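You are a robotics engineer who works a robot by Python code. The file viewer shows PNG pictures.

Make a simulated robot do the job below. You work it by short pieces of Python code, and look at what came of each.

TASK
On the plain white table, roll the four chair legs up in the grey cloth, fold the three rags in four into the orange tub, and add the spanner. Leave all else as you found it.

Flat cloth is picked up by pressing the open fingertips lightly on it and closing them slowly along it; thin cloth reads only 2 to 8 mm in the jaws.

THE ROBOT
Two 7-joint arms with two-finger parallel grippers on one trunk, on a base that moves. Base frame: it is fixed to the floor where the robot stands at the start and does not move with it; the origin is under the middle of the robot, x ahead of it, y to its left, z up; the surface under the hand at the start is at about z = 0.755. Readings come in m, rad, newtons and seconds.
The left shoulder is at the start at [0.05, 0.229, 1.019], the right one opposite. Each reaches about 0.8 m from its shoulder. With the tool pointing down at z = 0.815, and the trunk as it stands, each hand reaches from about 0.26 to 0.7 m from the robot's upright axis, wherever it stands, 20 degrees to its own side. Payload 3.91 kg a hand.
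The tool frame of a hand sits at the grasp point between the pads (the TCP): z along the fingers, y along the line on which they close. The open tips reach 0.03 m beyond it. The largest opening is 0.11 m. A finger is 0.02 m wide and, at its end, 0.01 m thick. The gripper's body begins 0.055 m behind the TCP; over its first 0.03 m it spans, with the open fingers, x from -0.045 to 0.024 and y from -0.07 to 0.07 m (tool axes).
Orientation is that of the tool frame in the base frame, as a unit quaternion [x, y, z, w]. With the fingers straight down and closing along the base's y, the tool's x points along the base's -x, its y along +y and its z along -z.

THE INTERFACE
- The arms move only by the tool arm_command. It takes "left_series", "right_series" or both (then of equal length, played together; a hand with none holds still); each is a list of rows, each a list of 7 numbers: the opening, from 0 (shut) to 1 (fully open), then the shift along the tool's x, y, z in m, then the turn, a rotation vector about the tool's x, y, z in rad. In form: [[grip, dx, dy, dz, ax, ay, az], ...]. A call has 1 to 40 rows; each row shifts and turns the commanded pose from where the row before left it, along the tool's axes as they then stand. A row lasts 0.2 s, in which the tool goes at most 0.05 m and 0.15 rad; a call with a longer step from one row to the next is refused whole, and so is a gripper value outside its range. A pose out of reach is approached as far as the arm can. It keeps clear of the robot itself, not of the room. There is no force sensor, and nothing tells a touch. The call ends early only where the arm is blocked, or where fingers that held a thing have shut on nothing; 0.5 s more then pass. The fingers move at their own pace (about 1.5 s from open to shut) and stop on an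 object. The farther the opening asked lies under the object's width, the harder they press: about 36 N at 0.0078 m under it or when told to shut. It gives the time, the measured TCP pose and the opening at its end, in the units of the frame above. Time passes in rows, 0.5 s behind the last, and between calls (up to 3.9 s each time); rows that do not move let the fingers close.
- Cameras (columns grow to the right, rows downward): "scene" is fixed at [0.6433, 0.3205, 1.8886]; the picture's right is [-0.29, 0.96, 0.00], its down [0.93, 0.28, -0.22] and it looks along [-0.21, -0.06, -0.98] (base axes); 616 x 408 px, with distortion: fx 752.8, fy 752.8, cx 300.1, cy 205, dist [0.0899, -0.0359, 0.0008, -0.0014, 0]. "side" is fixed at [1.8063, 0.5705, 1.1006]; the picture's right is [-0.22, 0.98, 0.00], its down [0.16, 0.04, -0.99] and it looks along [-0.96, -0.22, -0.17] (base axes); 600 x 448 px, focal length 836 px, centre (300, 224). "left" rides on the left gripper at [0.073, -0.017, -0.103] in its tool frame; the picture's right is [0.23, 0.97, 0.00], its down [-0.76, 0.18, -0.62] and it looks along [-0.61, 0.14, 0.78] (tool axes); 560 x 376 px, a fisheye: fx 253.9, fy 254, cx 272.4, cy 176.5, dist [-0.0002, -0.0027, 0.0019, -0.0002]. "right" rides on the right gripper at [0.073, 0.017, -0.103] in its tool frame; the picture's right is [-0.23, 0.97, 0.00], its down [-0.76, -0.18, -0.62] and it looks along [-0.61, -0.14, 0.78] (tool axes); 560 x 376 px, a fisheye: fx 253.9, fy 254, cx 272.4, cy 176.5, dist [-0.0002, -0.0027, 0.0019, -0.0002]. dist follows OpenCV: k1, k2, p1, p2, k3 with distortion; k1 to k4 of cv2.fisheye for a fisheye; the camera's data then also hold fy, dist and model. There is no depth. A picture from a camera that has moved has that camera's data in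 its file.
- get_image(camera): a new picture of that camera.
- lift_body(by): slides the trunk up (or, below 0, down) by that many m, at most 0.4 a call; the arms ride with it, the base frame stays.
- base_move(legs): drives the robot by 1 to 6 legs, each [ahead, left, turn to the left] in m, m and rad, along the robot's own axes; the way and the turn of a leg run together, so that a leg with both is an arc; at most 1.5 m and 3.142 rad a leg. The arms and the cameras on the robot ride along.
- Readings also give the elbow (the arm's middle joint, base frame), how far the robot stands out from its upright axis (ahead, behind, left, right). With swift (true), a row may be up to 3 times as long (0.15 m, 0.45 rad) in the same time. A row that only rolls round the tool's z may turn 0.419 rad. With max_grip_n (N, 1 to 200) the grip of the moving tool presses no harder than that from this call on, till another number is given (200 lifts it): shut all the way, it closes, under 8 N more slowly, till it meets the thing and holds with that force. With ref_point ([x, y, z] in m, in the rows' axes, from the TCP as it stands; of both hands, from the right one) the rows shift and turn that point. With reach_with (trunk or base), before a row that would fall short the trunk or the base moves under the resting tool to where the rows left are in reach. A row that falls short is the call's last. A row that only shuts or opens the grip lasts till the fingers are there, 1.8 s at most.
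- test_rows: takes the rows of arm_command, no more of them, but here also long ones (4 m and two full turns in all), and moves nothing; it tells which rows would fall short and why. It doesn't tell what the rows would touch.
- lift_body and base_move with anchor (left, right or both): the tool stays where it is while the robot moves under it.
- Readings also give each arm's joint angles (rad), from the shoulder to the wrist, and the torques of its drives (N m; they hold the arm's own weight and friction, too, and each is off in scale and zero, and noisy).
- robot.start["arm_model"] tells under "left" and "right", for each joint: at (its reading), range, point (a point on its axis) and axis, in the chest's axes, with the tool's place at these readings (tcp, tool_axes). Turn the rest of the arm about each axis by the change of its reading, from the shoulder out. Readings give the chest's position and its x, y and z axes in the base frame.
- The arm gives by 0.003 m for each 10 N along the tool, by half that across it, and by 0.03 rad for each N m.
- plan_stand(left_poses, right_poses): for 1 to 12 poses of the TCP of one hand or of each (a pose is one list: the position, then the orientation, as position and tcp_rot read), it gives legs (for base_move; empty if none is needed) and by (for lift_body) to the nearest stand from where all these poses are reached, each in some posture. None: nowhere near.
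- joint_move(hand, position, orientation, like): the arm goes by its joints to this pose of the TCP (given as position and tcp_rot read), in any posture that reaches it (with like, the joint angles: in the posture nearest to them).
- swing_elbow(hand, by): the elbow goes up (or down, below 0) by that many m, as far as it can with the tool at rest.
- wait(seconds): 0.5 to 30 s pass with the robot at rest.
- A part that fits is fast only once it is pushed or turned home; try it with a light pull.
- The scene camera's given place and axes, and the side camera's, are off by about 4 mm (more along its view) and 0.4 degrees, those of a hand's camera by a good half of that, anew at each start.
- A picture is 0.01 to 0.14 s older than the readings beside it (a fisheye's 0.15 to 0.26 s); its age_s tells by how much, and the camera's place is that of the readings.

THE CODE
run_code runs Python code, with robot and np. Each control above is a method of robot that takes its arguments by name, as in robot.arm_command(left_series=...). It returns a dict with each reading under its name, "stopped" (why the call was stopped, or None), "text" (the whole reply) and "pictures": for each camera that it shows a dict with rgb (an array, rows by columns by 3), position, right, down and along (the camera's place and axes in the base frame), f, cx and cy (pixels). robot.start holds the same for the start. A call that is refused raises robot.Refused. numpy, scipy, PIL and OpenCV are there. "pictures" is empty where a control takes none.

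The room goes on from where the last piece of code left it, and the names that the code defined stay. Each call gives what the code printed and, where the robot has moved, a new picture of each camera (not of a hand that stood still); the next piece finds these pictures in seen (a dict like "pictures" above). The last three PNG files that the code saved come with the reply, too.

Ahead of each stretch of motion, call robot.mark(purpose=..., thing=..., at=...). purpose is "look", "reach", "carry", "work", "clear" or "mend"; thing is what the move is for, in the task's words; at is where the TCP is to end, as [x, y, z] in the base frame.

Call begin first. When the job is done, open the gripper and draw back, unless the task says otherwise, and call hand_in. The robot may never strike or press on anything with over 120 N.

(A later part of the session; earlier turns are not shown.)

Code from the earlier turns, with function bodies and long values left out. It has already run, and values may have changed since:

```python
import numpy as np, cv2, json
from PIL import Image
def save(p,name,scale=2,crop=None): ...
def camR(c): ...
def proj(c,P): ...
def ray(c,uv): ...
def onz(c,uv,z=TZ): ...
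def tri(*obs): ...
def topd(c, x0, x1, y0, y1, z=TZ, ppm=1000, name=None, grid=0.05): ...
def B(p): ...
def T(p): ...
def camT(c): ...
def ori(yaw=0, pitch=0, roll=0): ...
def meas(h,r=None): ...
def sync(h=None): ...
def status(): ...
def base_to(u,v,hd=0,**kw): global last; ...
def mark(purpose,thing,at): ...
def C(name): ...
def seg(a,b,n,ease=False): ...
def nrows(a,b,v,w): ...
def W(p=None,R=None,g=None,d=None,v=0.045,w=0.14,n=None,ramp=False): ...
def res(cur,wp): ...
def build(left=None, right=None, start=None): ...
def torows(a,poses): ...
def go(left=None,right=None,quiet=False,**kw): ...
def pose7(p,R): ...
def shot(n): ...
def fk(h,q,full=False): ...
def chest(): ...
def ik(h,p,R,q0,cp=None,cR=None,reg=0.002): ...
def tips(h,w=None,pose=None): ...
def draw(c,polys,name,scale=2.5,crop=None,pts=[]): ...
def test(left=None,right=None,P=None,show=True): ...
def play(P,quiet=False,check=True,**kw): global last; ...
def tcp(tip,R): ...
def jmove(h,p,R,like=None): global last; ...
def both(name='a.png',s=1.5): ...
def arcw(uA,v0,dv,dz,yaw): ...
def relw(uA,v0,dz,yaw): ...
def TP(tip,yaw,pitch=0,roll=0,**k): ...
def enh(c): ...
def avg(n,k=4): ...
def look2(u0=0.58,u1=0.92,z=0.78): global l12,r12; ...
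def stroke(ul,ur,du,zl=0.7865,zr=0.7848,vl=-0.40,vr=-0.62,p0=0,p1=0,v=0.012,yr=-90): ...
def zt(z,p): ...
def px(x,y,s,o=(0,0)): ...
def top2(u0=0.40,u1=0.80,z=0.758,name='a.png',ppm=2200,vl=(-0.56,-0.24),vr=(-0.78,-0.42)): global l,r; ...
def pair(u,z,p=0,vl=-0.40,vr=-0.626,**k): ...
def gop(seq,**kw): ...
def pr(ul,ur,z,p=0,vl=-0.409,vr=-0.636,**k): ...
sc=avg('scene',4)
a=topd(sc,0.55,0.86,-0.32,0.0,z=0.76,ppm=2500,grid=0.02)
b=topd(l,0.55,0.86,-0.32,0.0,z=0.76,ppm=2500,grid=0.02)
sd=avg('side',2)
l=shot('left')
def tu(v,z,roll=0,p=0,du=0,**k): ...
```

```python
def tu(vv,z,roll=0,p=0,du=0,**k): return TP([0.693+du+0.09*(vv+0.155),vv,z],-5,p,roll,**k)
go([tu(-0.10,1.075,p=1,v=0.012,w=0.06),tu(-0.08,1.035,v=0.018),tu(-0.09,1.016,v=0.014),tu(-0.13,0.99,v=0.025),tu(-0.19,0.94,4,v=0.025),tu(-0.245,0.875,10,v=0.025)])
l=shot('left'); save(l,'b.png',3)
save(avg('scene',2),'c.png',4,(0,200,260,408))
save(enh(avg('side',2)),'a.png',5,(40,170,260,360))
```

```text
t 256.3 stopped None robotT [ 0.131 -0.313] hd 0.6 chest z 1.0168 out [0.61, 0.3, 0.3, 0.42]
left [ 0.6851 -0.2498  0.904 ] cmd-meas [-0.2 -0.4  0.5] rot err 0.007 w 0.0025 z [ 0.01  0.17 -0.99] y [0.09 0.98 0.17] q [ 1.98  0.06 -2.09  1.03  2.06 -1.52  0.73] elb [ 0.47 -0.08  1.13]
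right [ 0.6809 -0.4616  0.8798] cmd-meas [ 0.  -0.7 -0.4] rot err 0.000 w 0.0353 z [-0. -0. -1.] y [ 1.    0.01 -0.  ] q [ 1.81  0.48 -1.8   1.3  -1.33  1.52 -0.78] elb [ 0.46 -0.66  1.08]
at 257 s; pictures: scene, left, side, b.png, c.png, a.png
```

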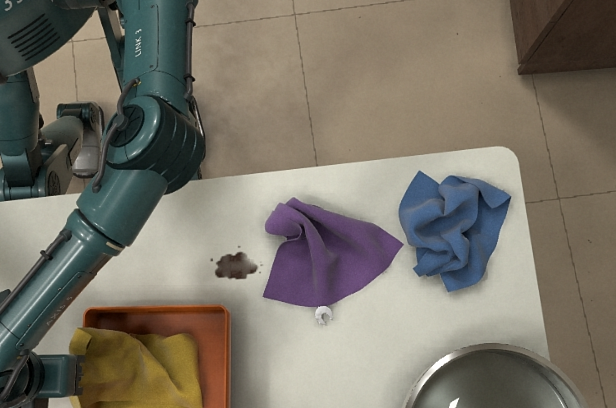

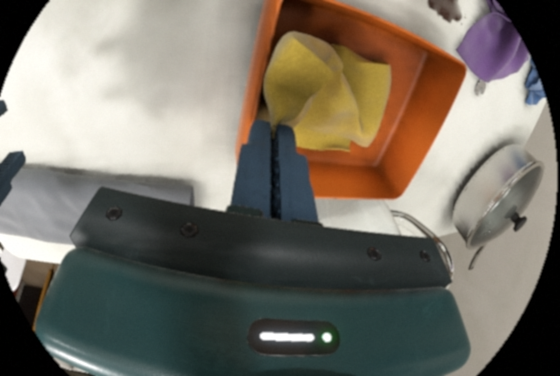

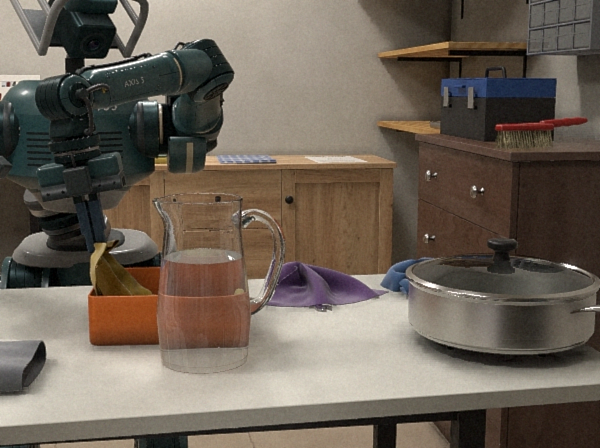

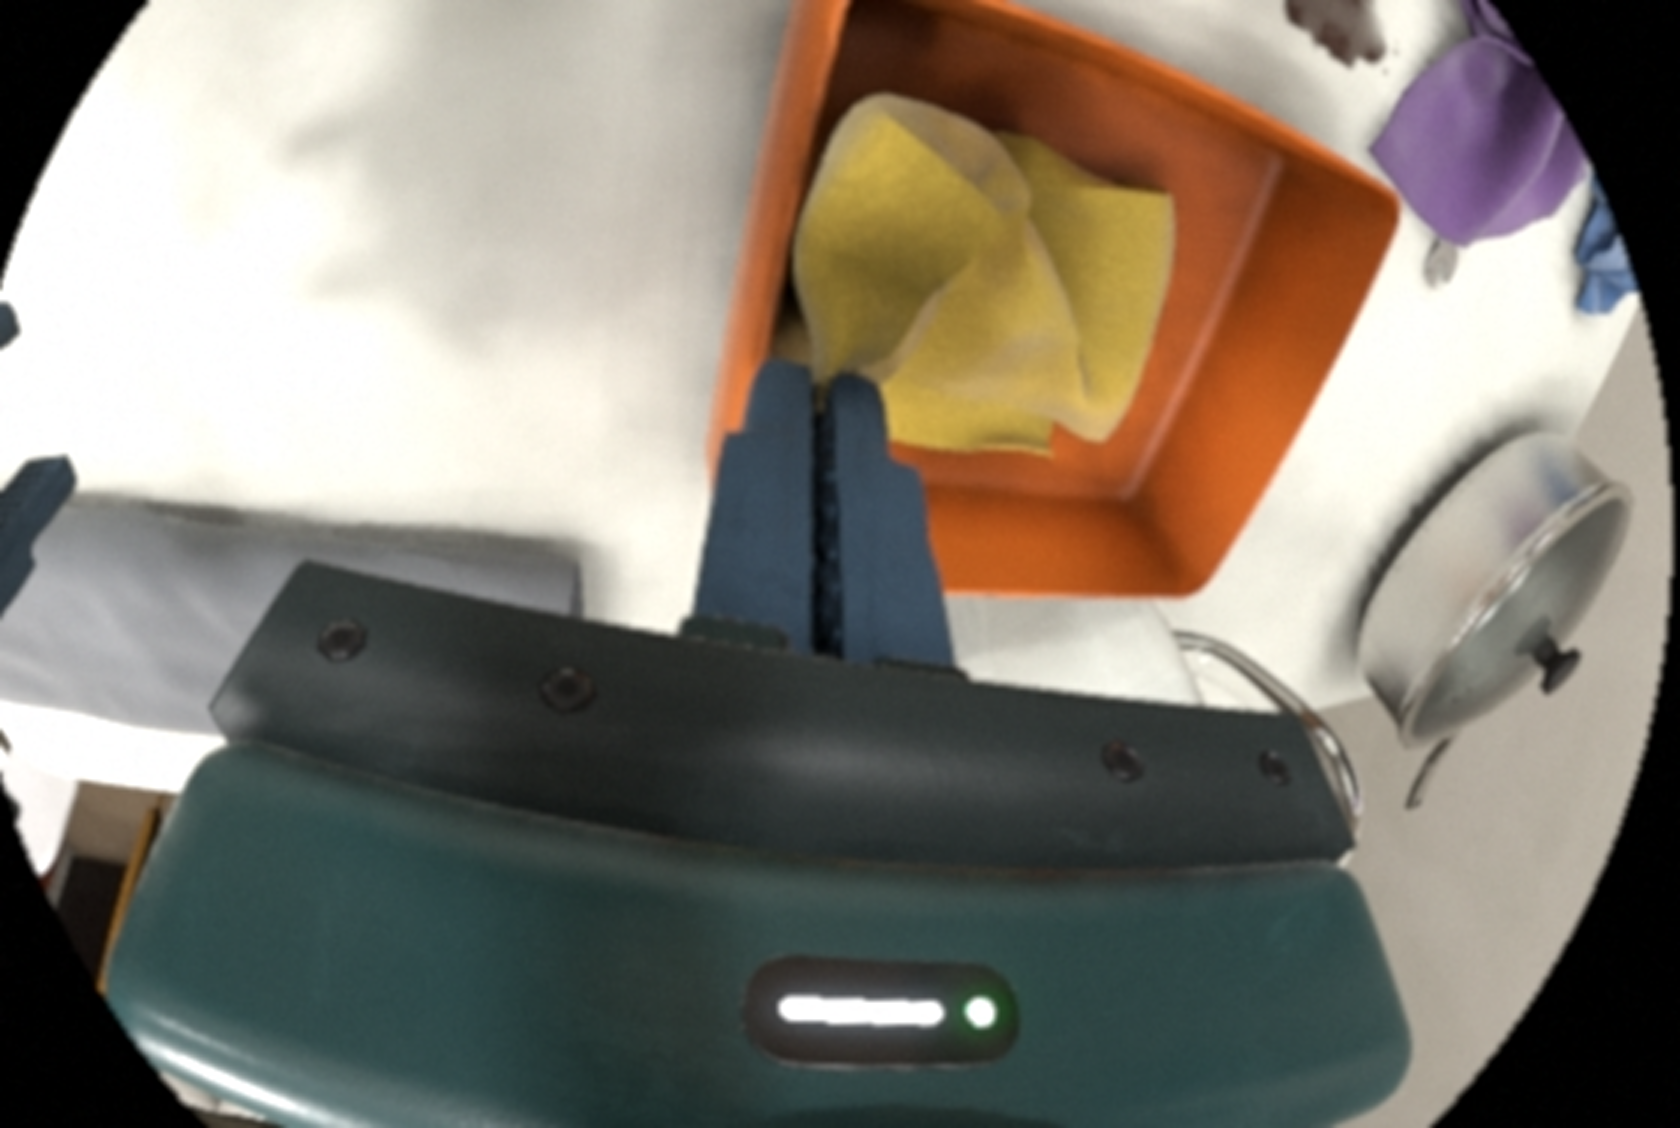

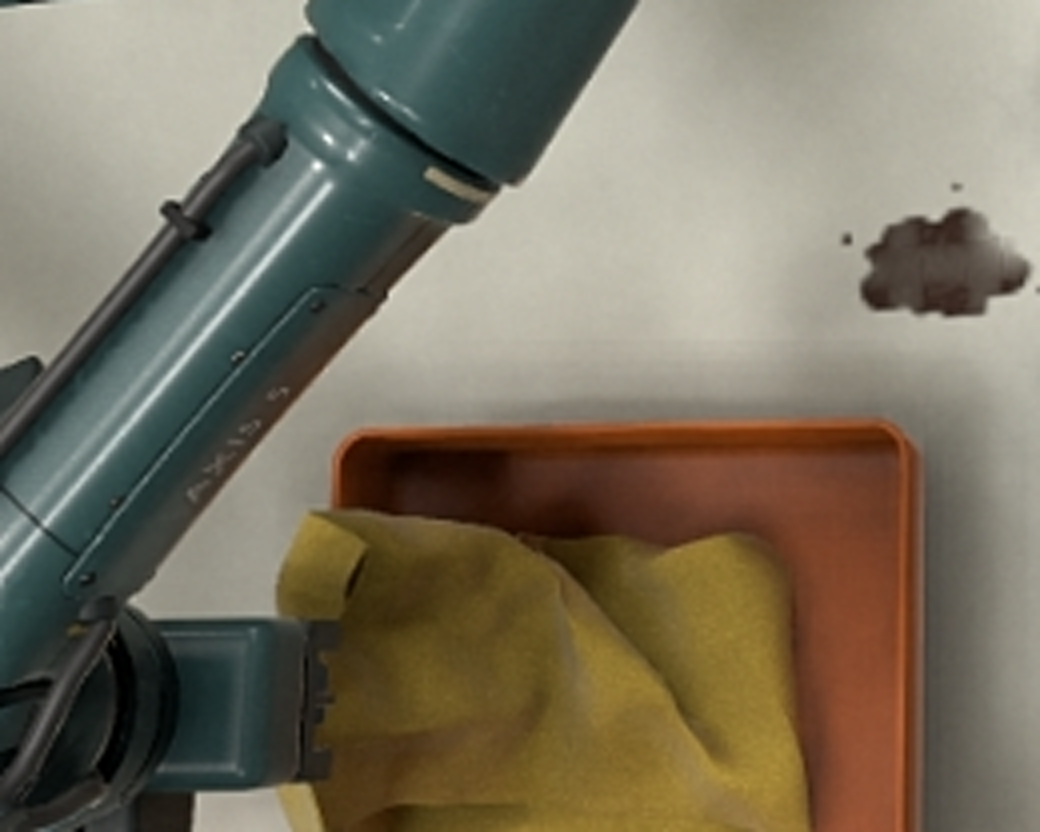

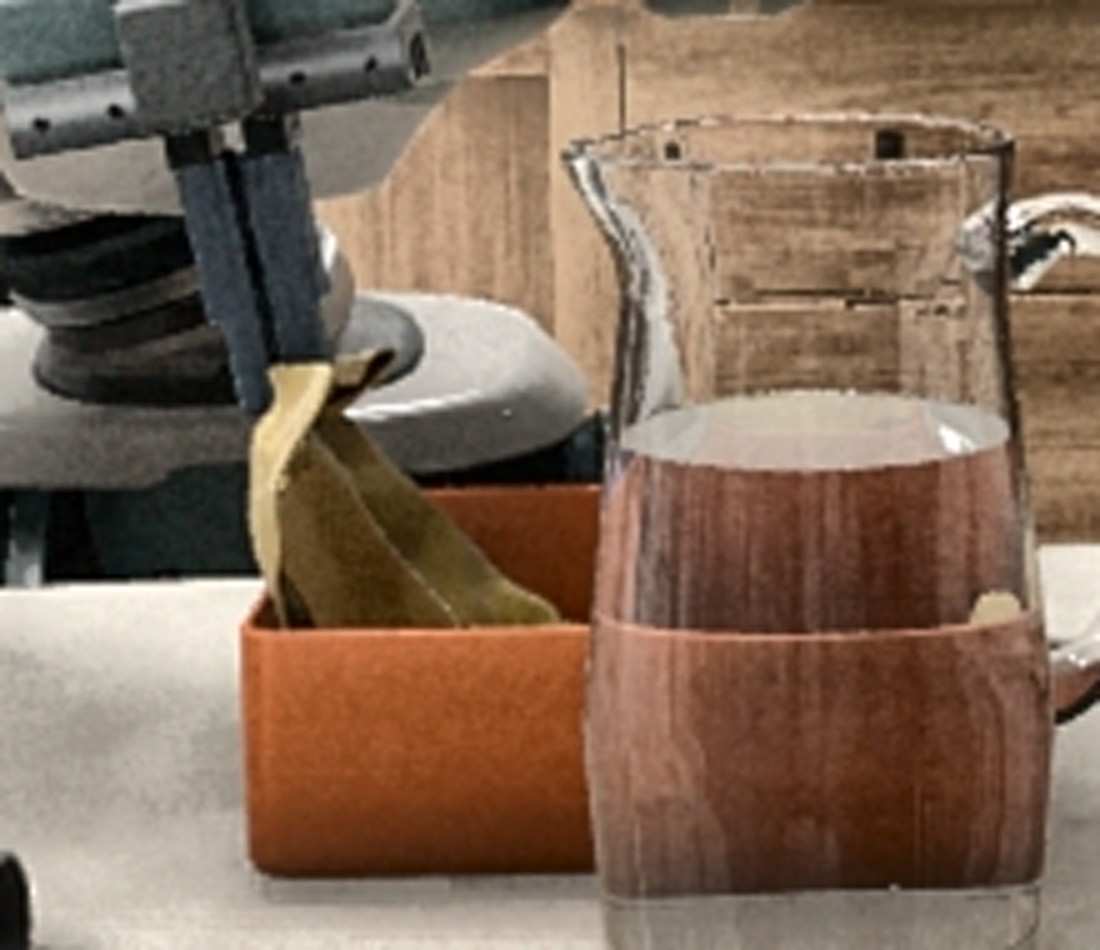

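```python
mark('mend','yellow rag',[0.505,-0.16,0.81])
wl=[tu(-0.19,0.96,4,v=0.04),tu(-0.17,1.085,0,5,v=0.04),TP([0.60,-0.31,1.085],0,2,v=0.04),TP([0.51,-0.47,1.04],0,0,v=0.04),TP([0.505,-0.475,1.02],0,0,v=0.012),TP([0.505,-0.40,0.975],0,0,-3,v=0.03),TP([0.505,-0.27,0.865],0,0,-10,v=0.03),TP([0.505,-0.16,0.785],0,0,-15,v=0.025)]
wr=[TP([0.66,-0.54,0.86],-70),TP([0.62,-0.64,0.87],-40),TP([0.58,-0.69,0.87],-10),TP([0.56,-0.70,0.87],0),W(),W(),W(),W()]
go(wl,wr)
l=shot('left'); save(l,'b.png',3)
sc=avg('scene',2); save(sc,'c.png',5,(0,170,240,330))
save(enh(avg('side',2)),'a.png',6,(0,230,180,340))
```

```text
t 264.4 stopped None robotT [ 0.131 -0.314] hd 0.6 chest z 1.0174 out [0.47, 0.3, 0.52, 0.58]
left [ 0.505  -0.1516  0.815 ] cmd-meas [ 0.  -0.7 -1. ] rot err 0.004 w 0.0025 z [ 0.   -0.26 -0.97] y [-0.    0.97 -0.26] q [ 2.02  0.88 -2.17  2.13  1.82 -0.99  1.09] elb [0.37 0.15 1.1 ]
right [ 0.5589 -0.6991  0.9002] cmd-meas [ 1.1 -0.9 -0.2] rot err 0.007 w 0.0353 z [ 0.  0. -1.] y [0.01 1.   0.  ] q [ 1.91  1.27 -1.75  1.78 -1.44  1.69 -2.62] elb [ 0.29 -0.83  1.05]
at 264 s; pictures: scene, right, left, side, b.png, c.png, a.png
```

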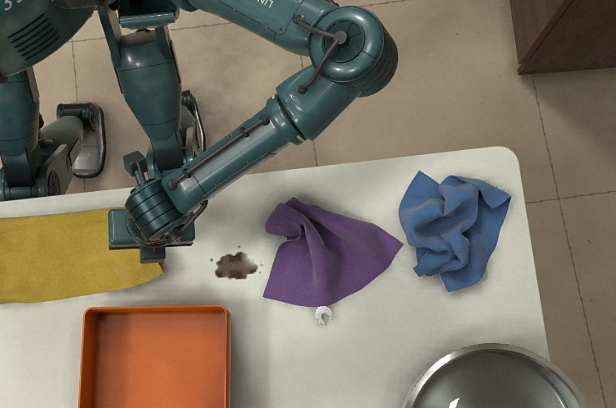

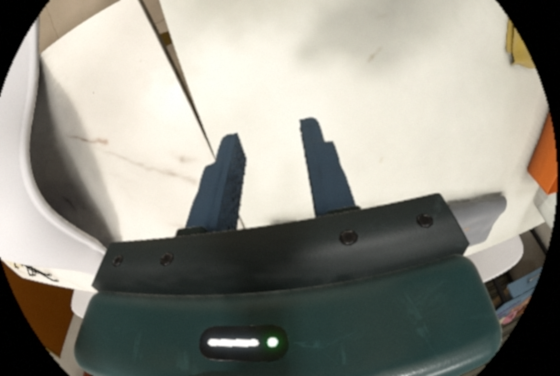

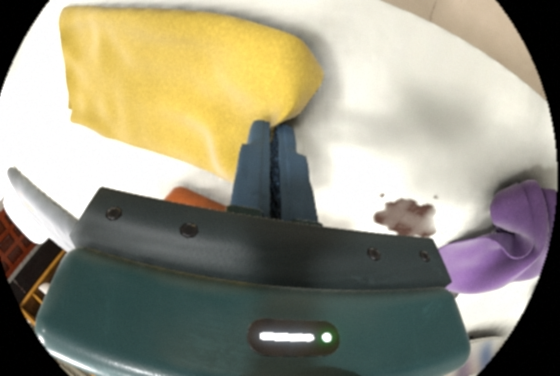

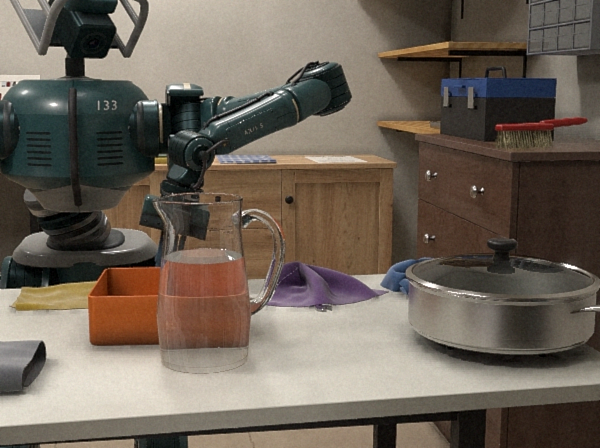

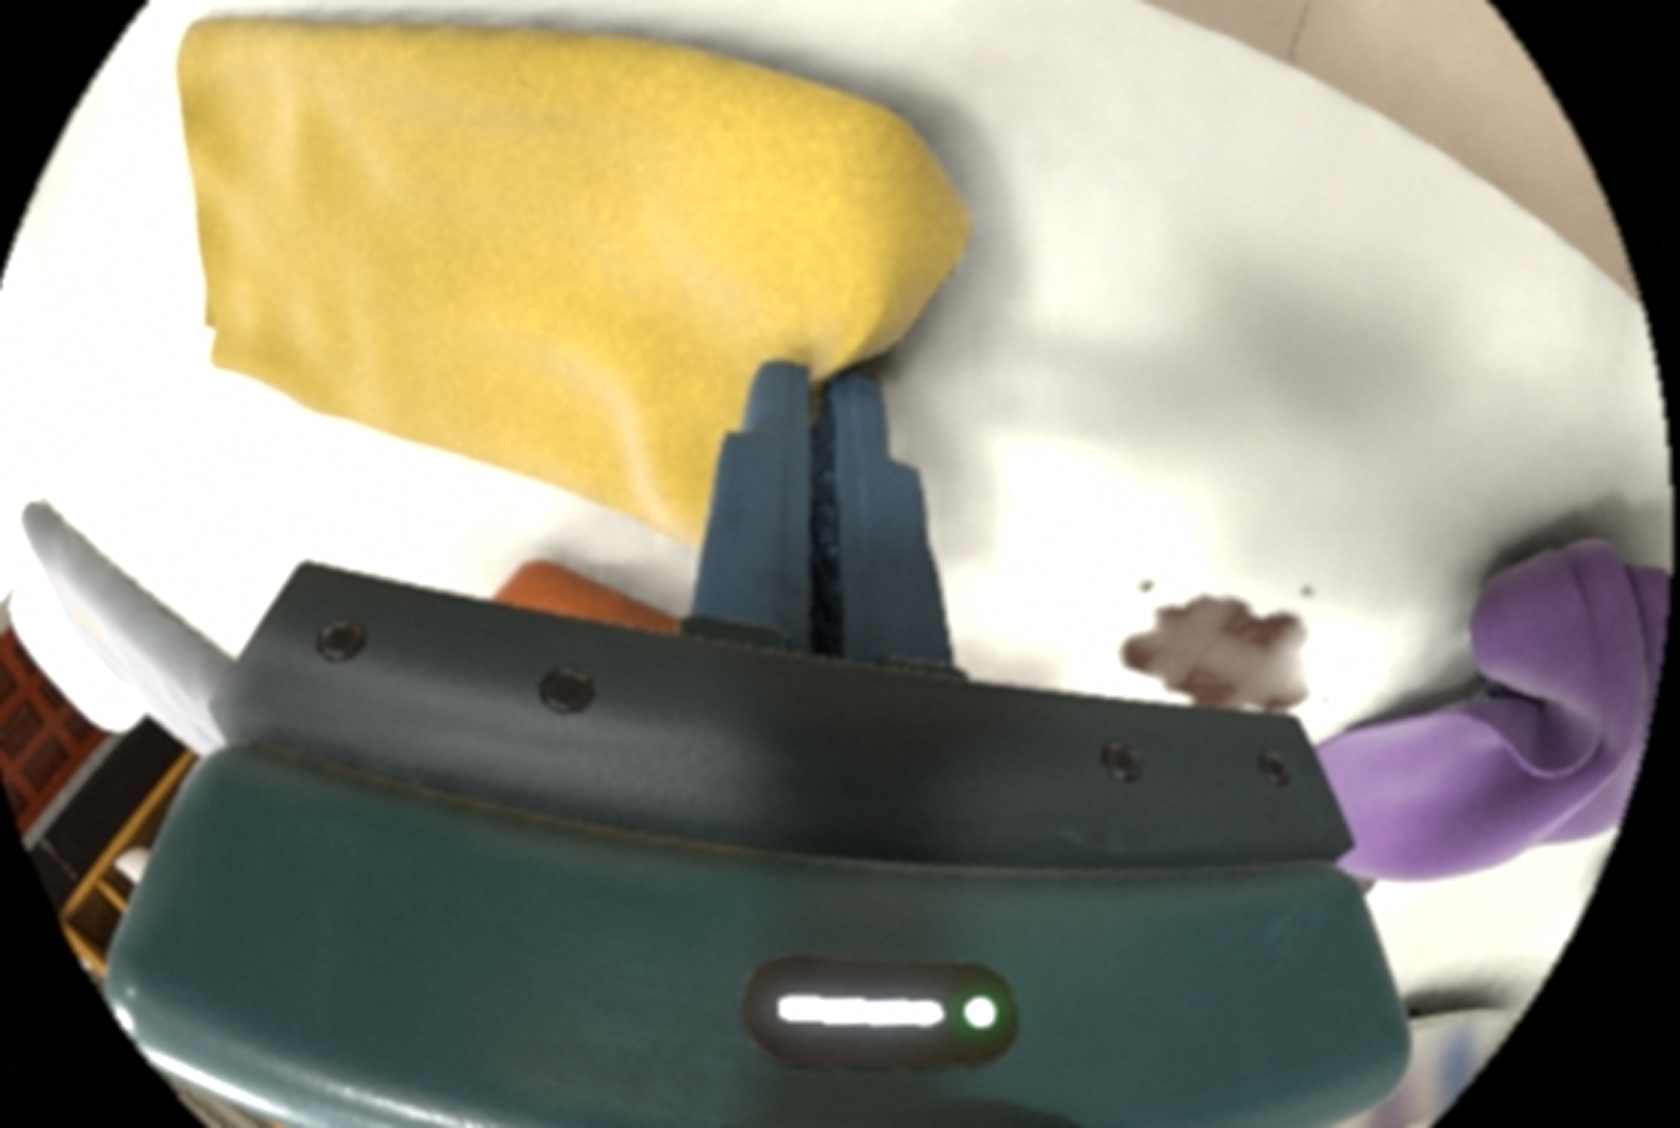

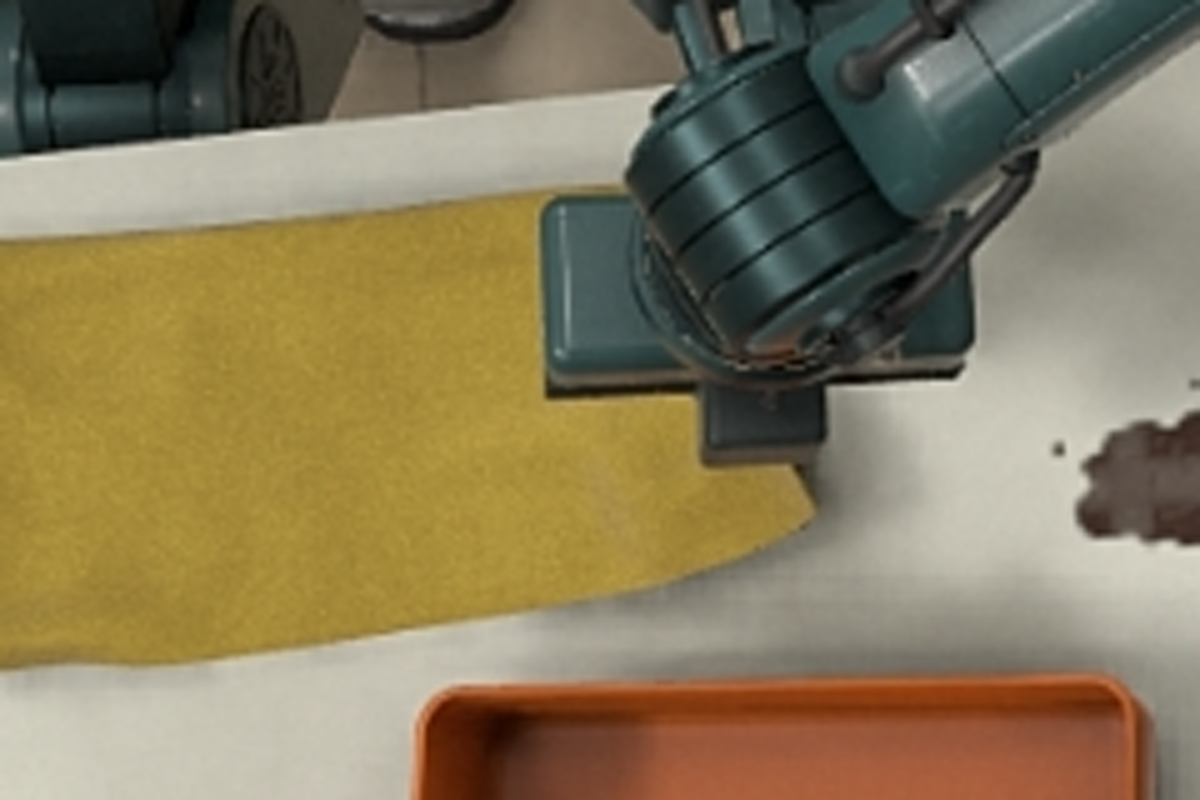

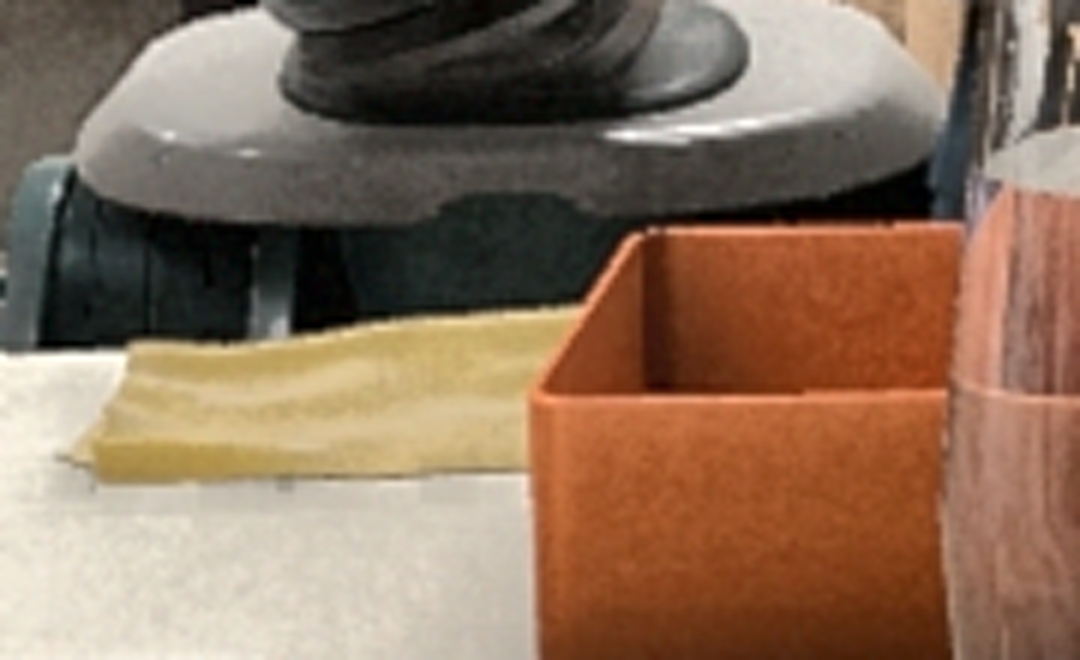

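```python
l=avg('left',3); r=avg('right',3)
topd(enh(l),0.40,0.62,-0.46,-0.08,z=0.76,ppm=3500,grid=0.02,name='a.png')
topd(sc,0.40,0.62,-0.46,-0.08,z=0.76,ppm=3500,grid=0.02,name='b.png')
save(r,'c.png',8,(470,0,560,100))
```

```text
at 264 s; pictures: a.png, b.png, c.png
```

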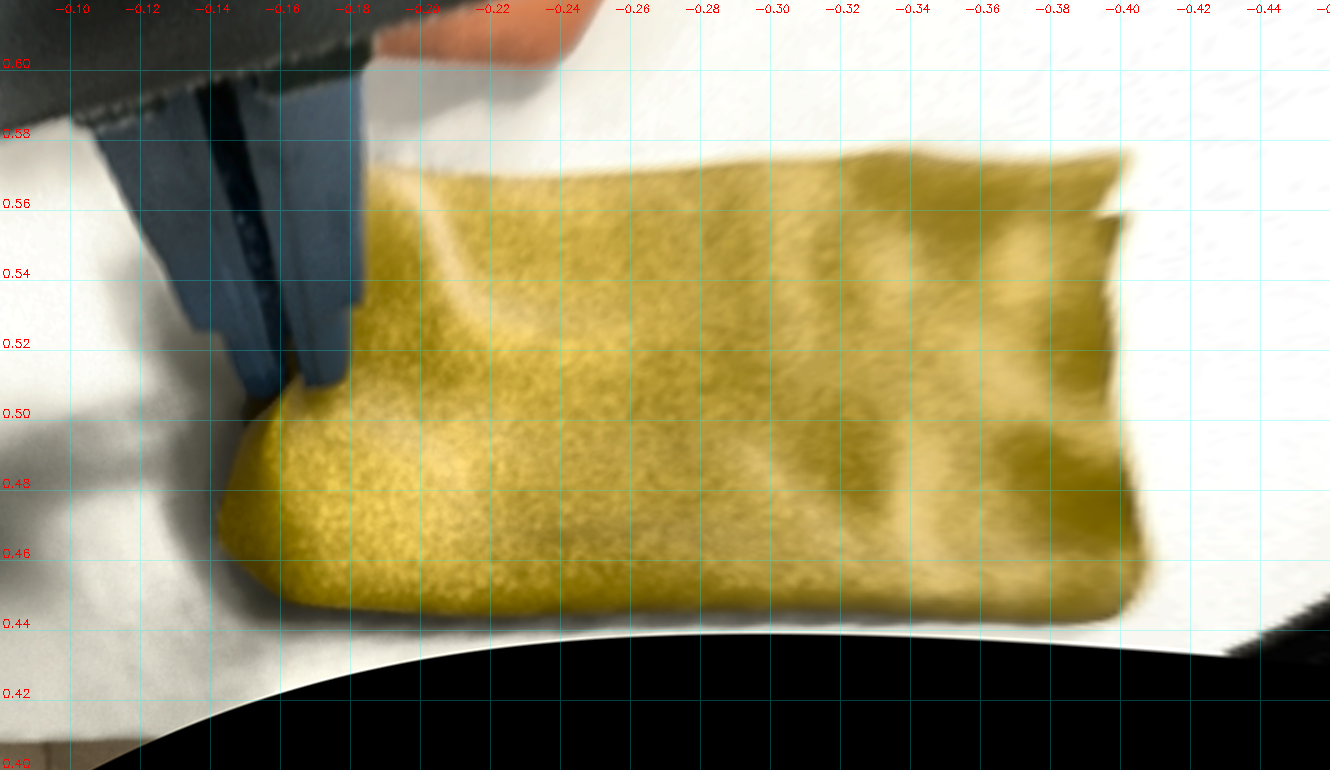

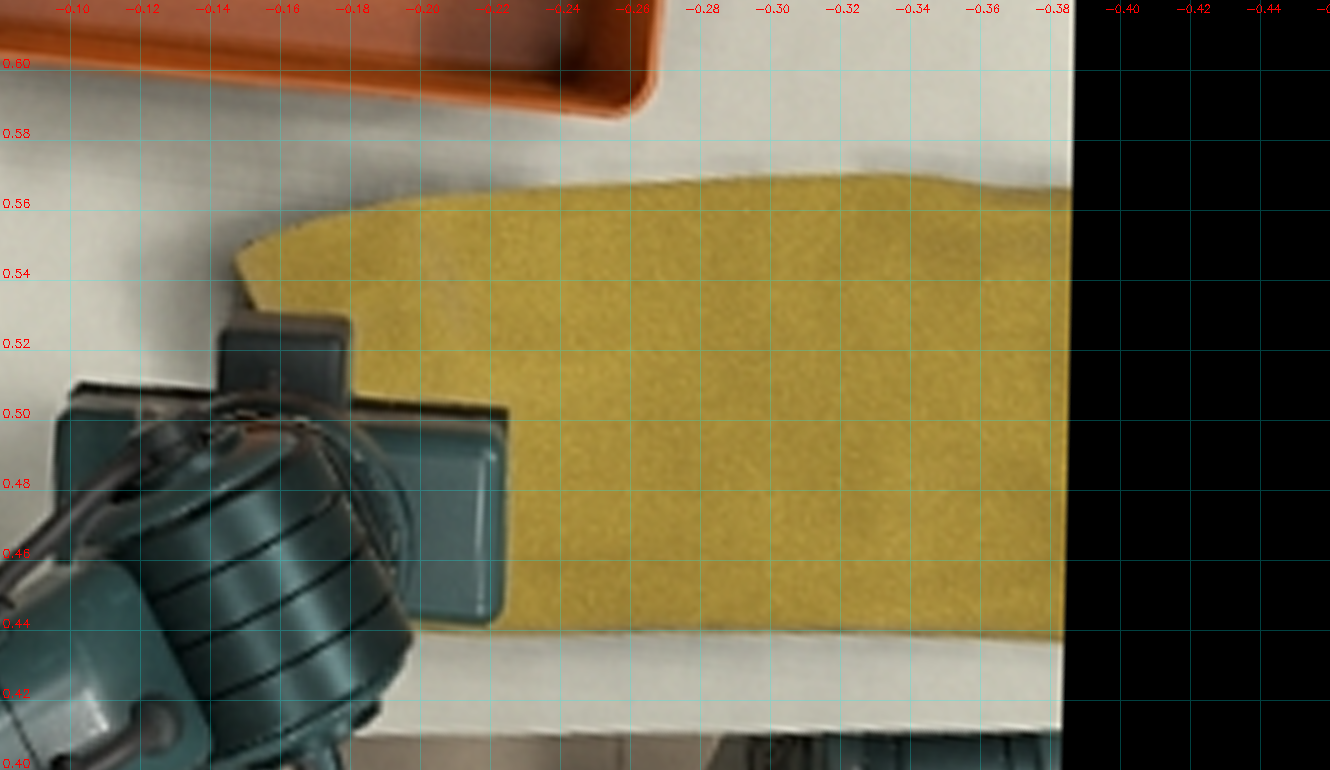

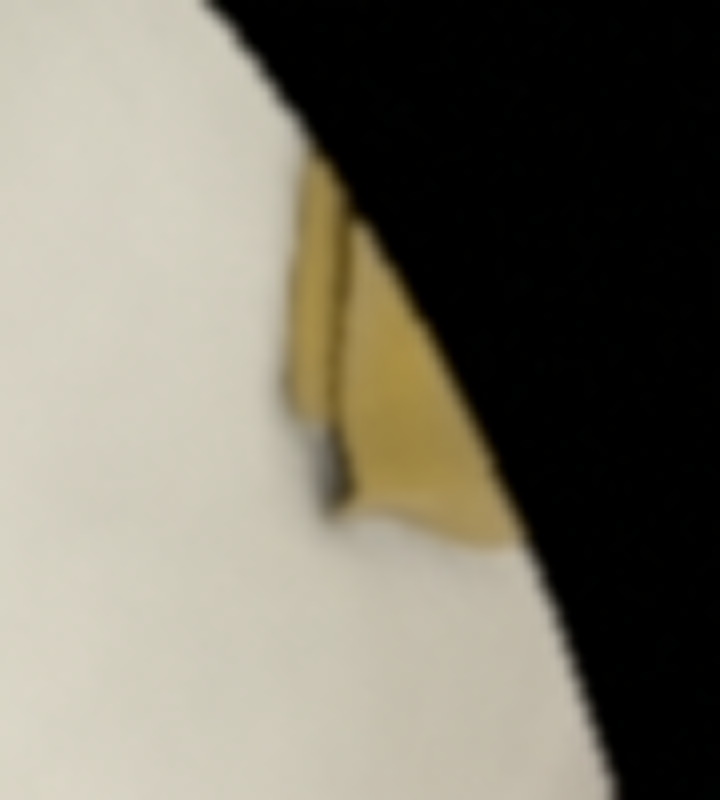

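```python
mark('work','yellow rag',[0.507,-0.385,0.81])
go([TP([0.505,-0.185,0.825],0,0,-8,v=0.025),TP([0.505,-0.23,0.853],0,0,2,v=0.025),TP([0.506,-0.285,0.856],0,0,12,v=0.025),TP([0.507,-0.335,0.832],0,0,20,v=0.022),TP([0.508,-0.372,0.79],0,0,27,v=0.018)])
l=avg('left',2); save(l,'b.png',3)
sc=avg('scene',2); save(sc,'c.png',5,(0,170,240,330))
save(enh(avg('side',2)),'a.png',8,(0,230,140,340))
```

```text
t 267.9 stopped None robotT [ 0.131 -0.314] hd 0.6 chest z 1.017 out [0.47, 0.3, 0.3, 0.58]
left [ 0.5076 -0.3856  0.8172] cmd-meas [ 0.4 -0.  -0.5] rot err 0.006 w 0.0025 z [ 0.    0.45 -0.89] y [0.   0.89 0.45] q [ 1.88 -0.33 -2.01  1.3   1.98 -1.63  1.46] elb [ 0.45 -0.2   1.1 ]
right [ 0.5589 -0.6994  0.9002] cmd-meas [ 1.1 -0.6 -0.2] rot err 0.007 w 0.0353 z [ 0.  0. -1.] y [0.01 1.   0.  ] q [ 1.91  1.27 -1.75  1.78 -1.44  1.69 -2.62] elb [ 0.29 -0.83  1.05]
at 268 s; pictures: scene, left, side, b.png, c.png, a.png
```

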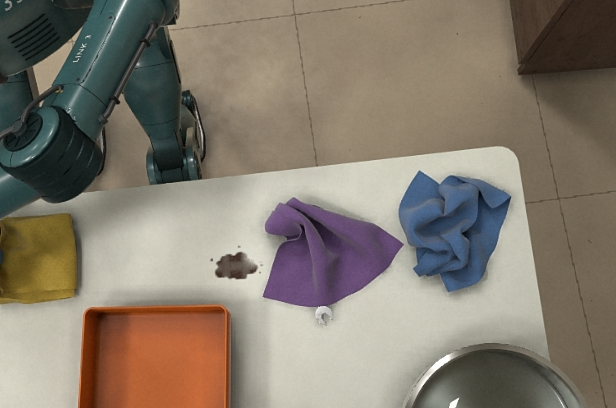

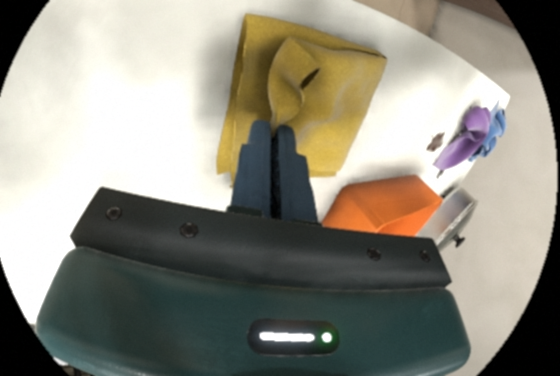

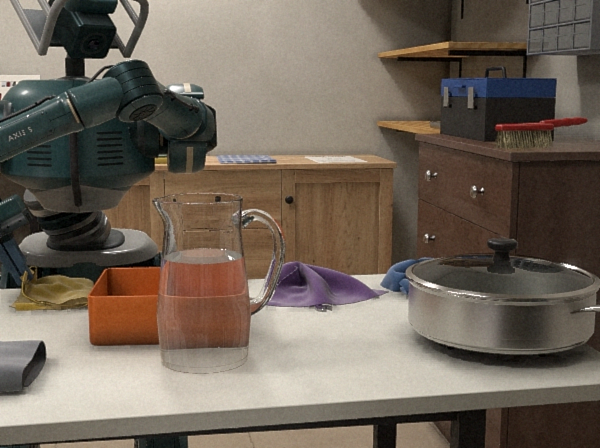

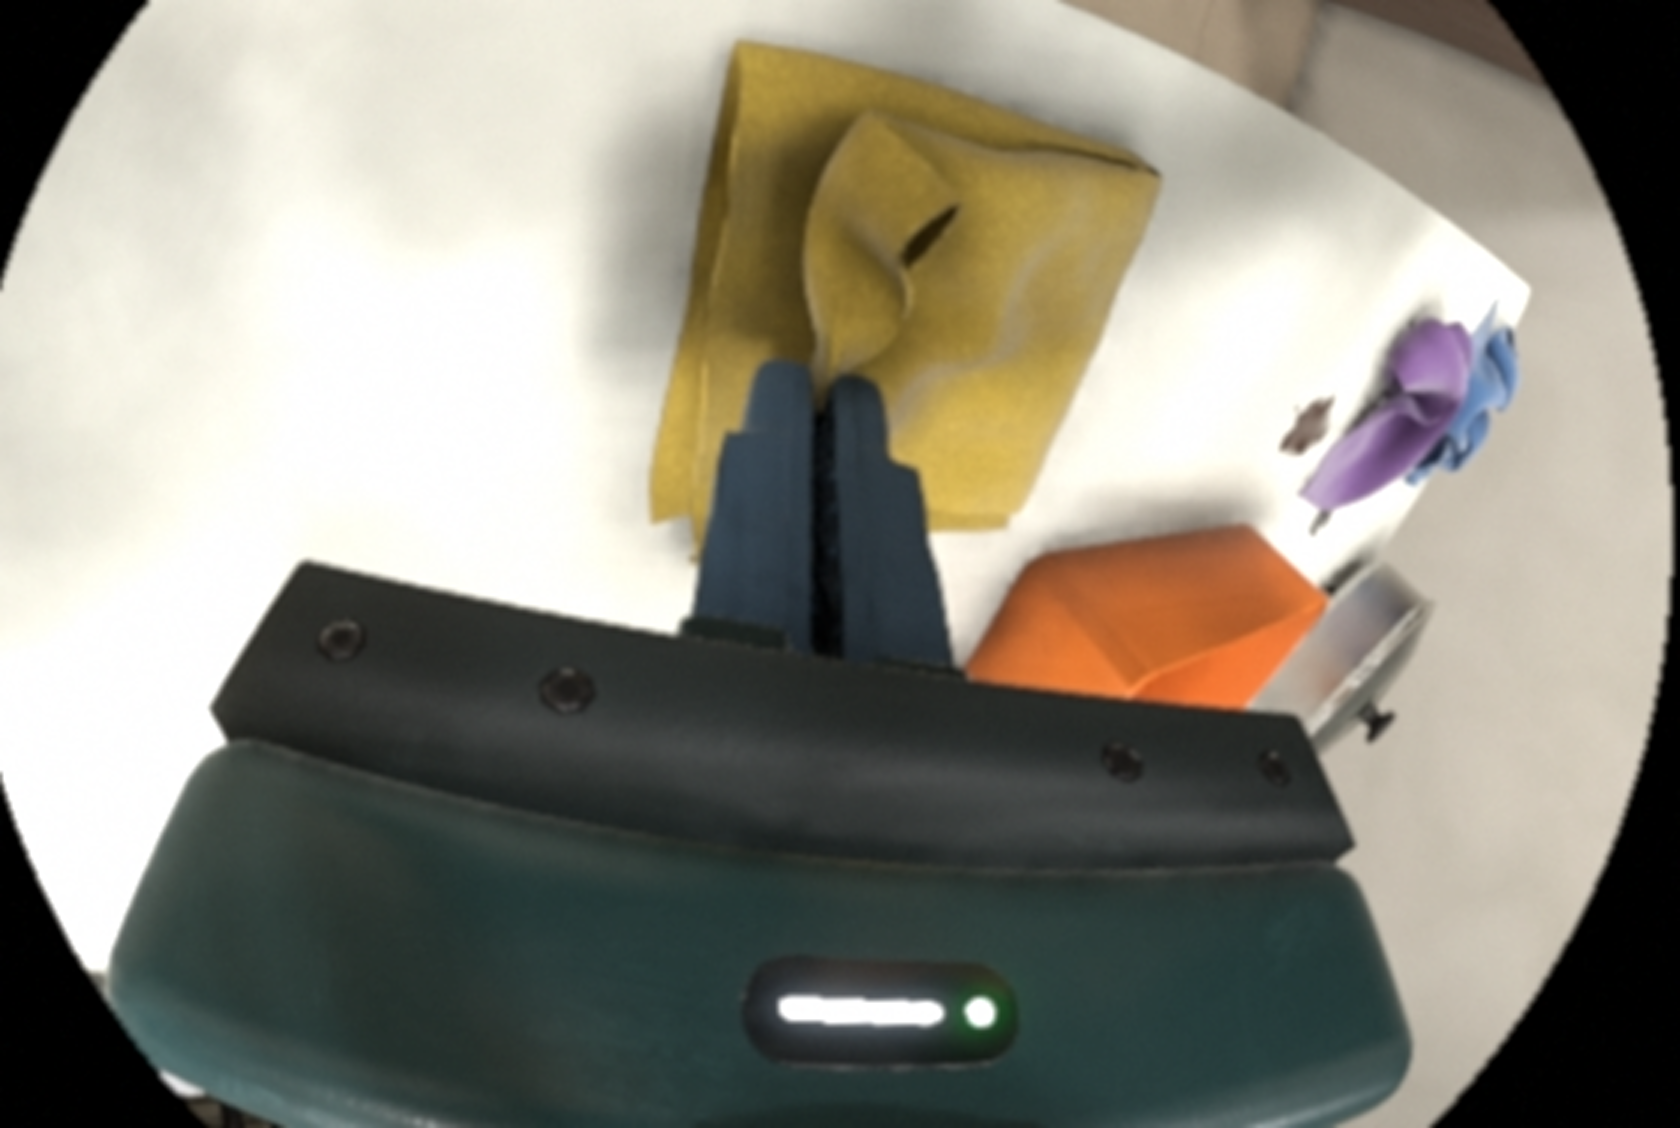

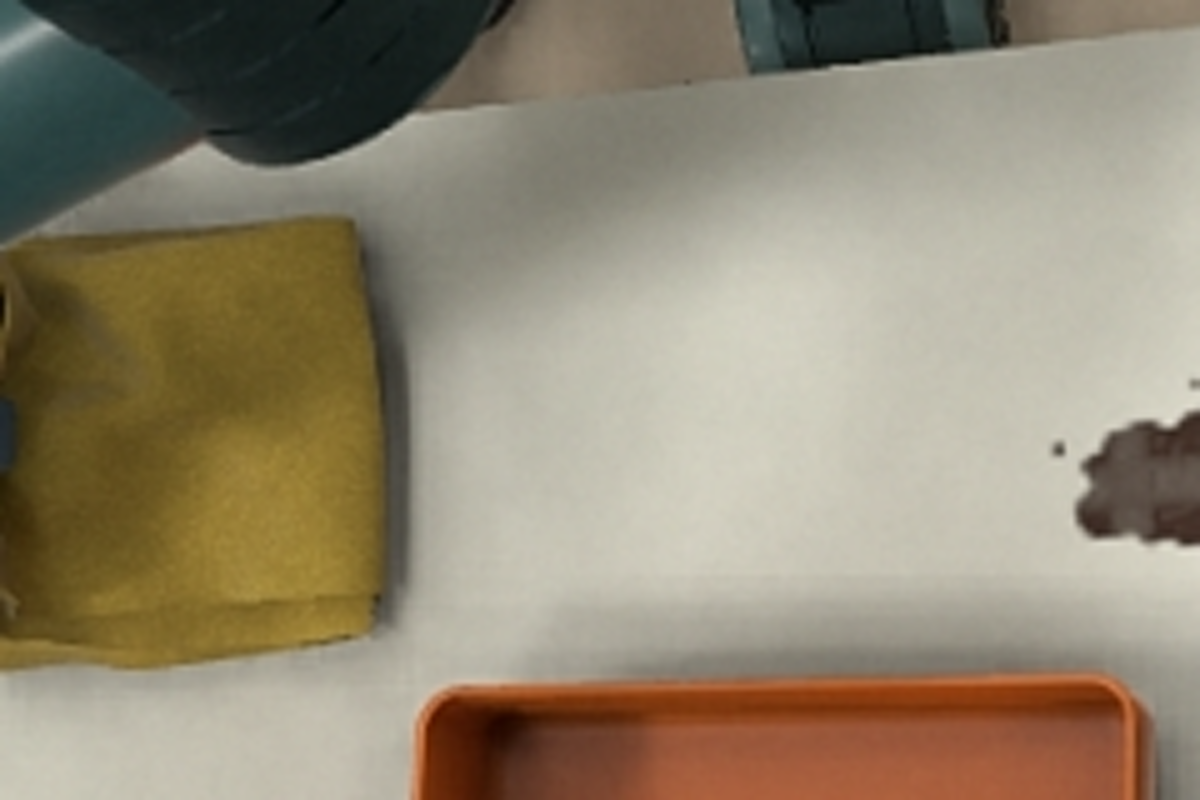

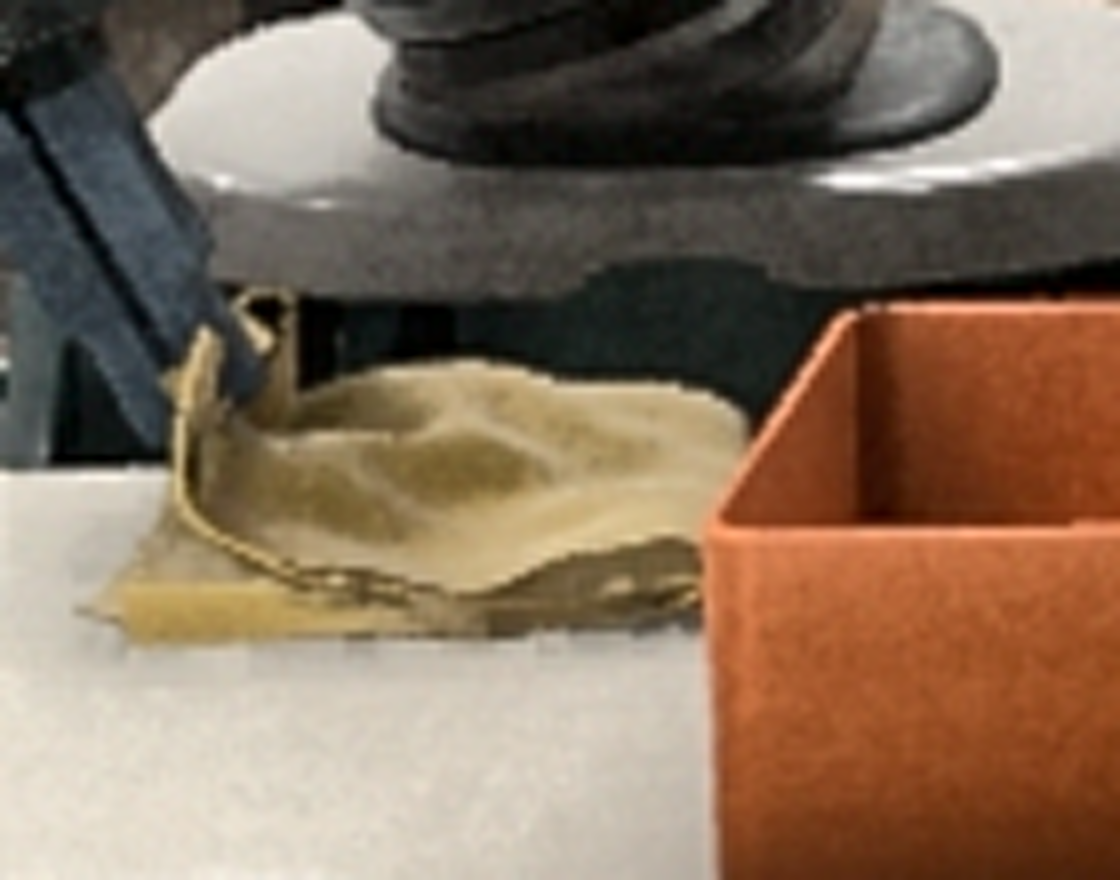

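```python
go([TP([0.508,-0.374,0.781],0,0,48,v=0.012,w=0.1)],quiet=True)
save(enh(avg('side',2)),'a.png',8,(0,230,140,340))
go([TP([0.508,-0.384,0.785],0,0,38,g=0.25,n=3,ramp=True)],quiet=True)
l=avg('left',2); save(l,'b.png',4,(130,0,430,230))
save(enh(avg('side',2)),'c.png',8,(0,230,140,340))
```

```text
4 rows: left hand would fall short: row 3, 4 (row 3: joint 2, 6 at its end (1 is at the shoulder); short by 0.004 m and 0.07 rad; no clear posture reaches the last pose from here; it does with the base -0.071 m ahead and -0.071 to the left; it does with the tool turned by [-0.244, -0.105, 0.0] rad about the base axes; with reach_with the robot looks for a place from which the rows are in reach)
Traceback (most recent call last):
  File "code109", line 1, in <module>
    go([TP([0.508,-0.374,0.781],0,0,48,v=0.012,w=0.1)],quiet=True)
    ~~^^^^^^^^^^^^^^^^^^^^^^^^^^^^^^^^^^^^^^^^^^^^^^^^^^^^^^^^^^^^
  File "code6", line 58, in go
    def go(left=None,right=None,quiet=False,**kw): return play(build(left,right),quiet,**kw)
                                                          ~~~~^^^^^^^^^^^^^^^^^^^^^^^^^^^^^^
  File "code21", line 14, in play
    if check and not test(P=P,show=False): raise RuntimeError('not in reach; nothing moved')
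                                           ^^^^^^^^^^^^^^^^^^^^^^^^^^^^^^^^^^^^^^^^^^^^^^^^^
RuntimeError: not in reach; nothing moved
at 268 s; pictures: scene, side
```

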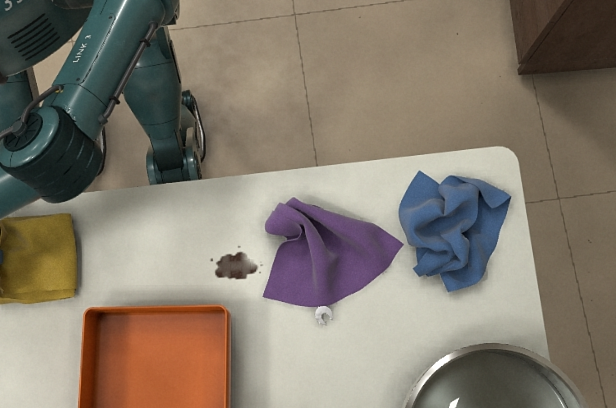

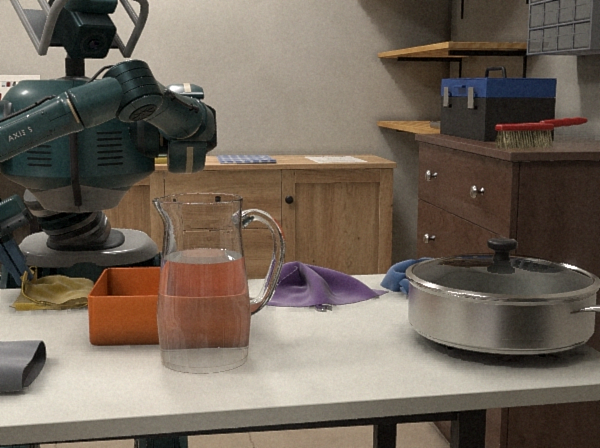

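```python
go([TP([0.508,-0.374,0.783],0,0,33,v=0.012,w=0.1),TP([0.508,-0.386,0.783],0,0,28,g=0.28,n=3,ramp=True)])
l=avg('left',2); save(l,'b.png',4,(130,0,430,230))
save(enh(avg('side',2)),'c.png',8,(0,230,140,340))
```

```text
t 269.9 stopped None robotT [ 0.131 -0.314] hd 0.6 chest z 1.017 out [0.47, 0.3, 0.3, 0.58]
left [ 0.5076 -0.3997  0.8091] cmd-meas [ 0.4 -0.3  0.4] rot err 0.001 w 0.031 z [-0.    0.47 -0.88] y [0.   0.88 0.47] q [ 1.84 -0.39 -2.02  1.2   1.97 -1.66  1.44] elb [ 0.45 -0.21  1.08]
right [ 0.5589 -0.6994  0.9002] cmd-meas [ 1.1 -0.6 -0.2] rot err 0.007 w 0.0353 z [ 0.  0. -1.] y [0.01 1.   0.  ] q [ 1.91  1.27 -1.75  1.78 -1.44  1.69 -2.62] elb [ 0.29 -0.83  1.05]
at 270 s; pictures: scene, left, side, b.png, c.png
```

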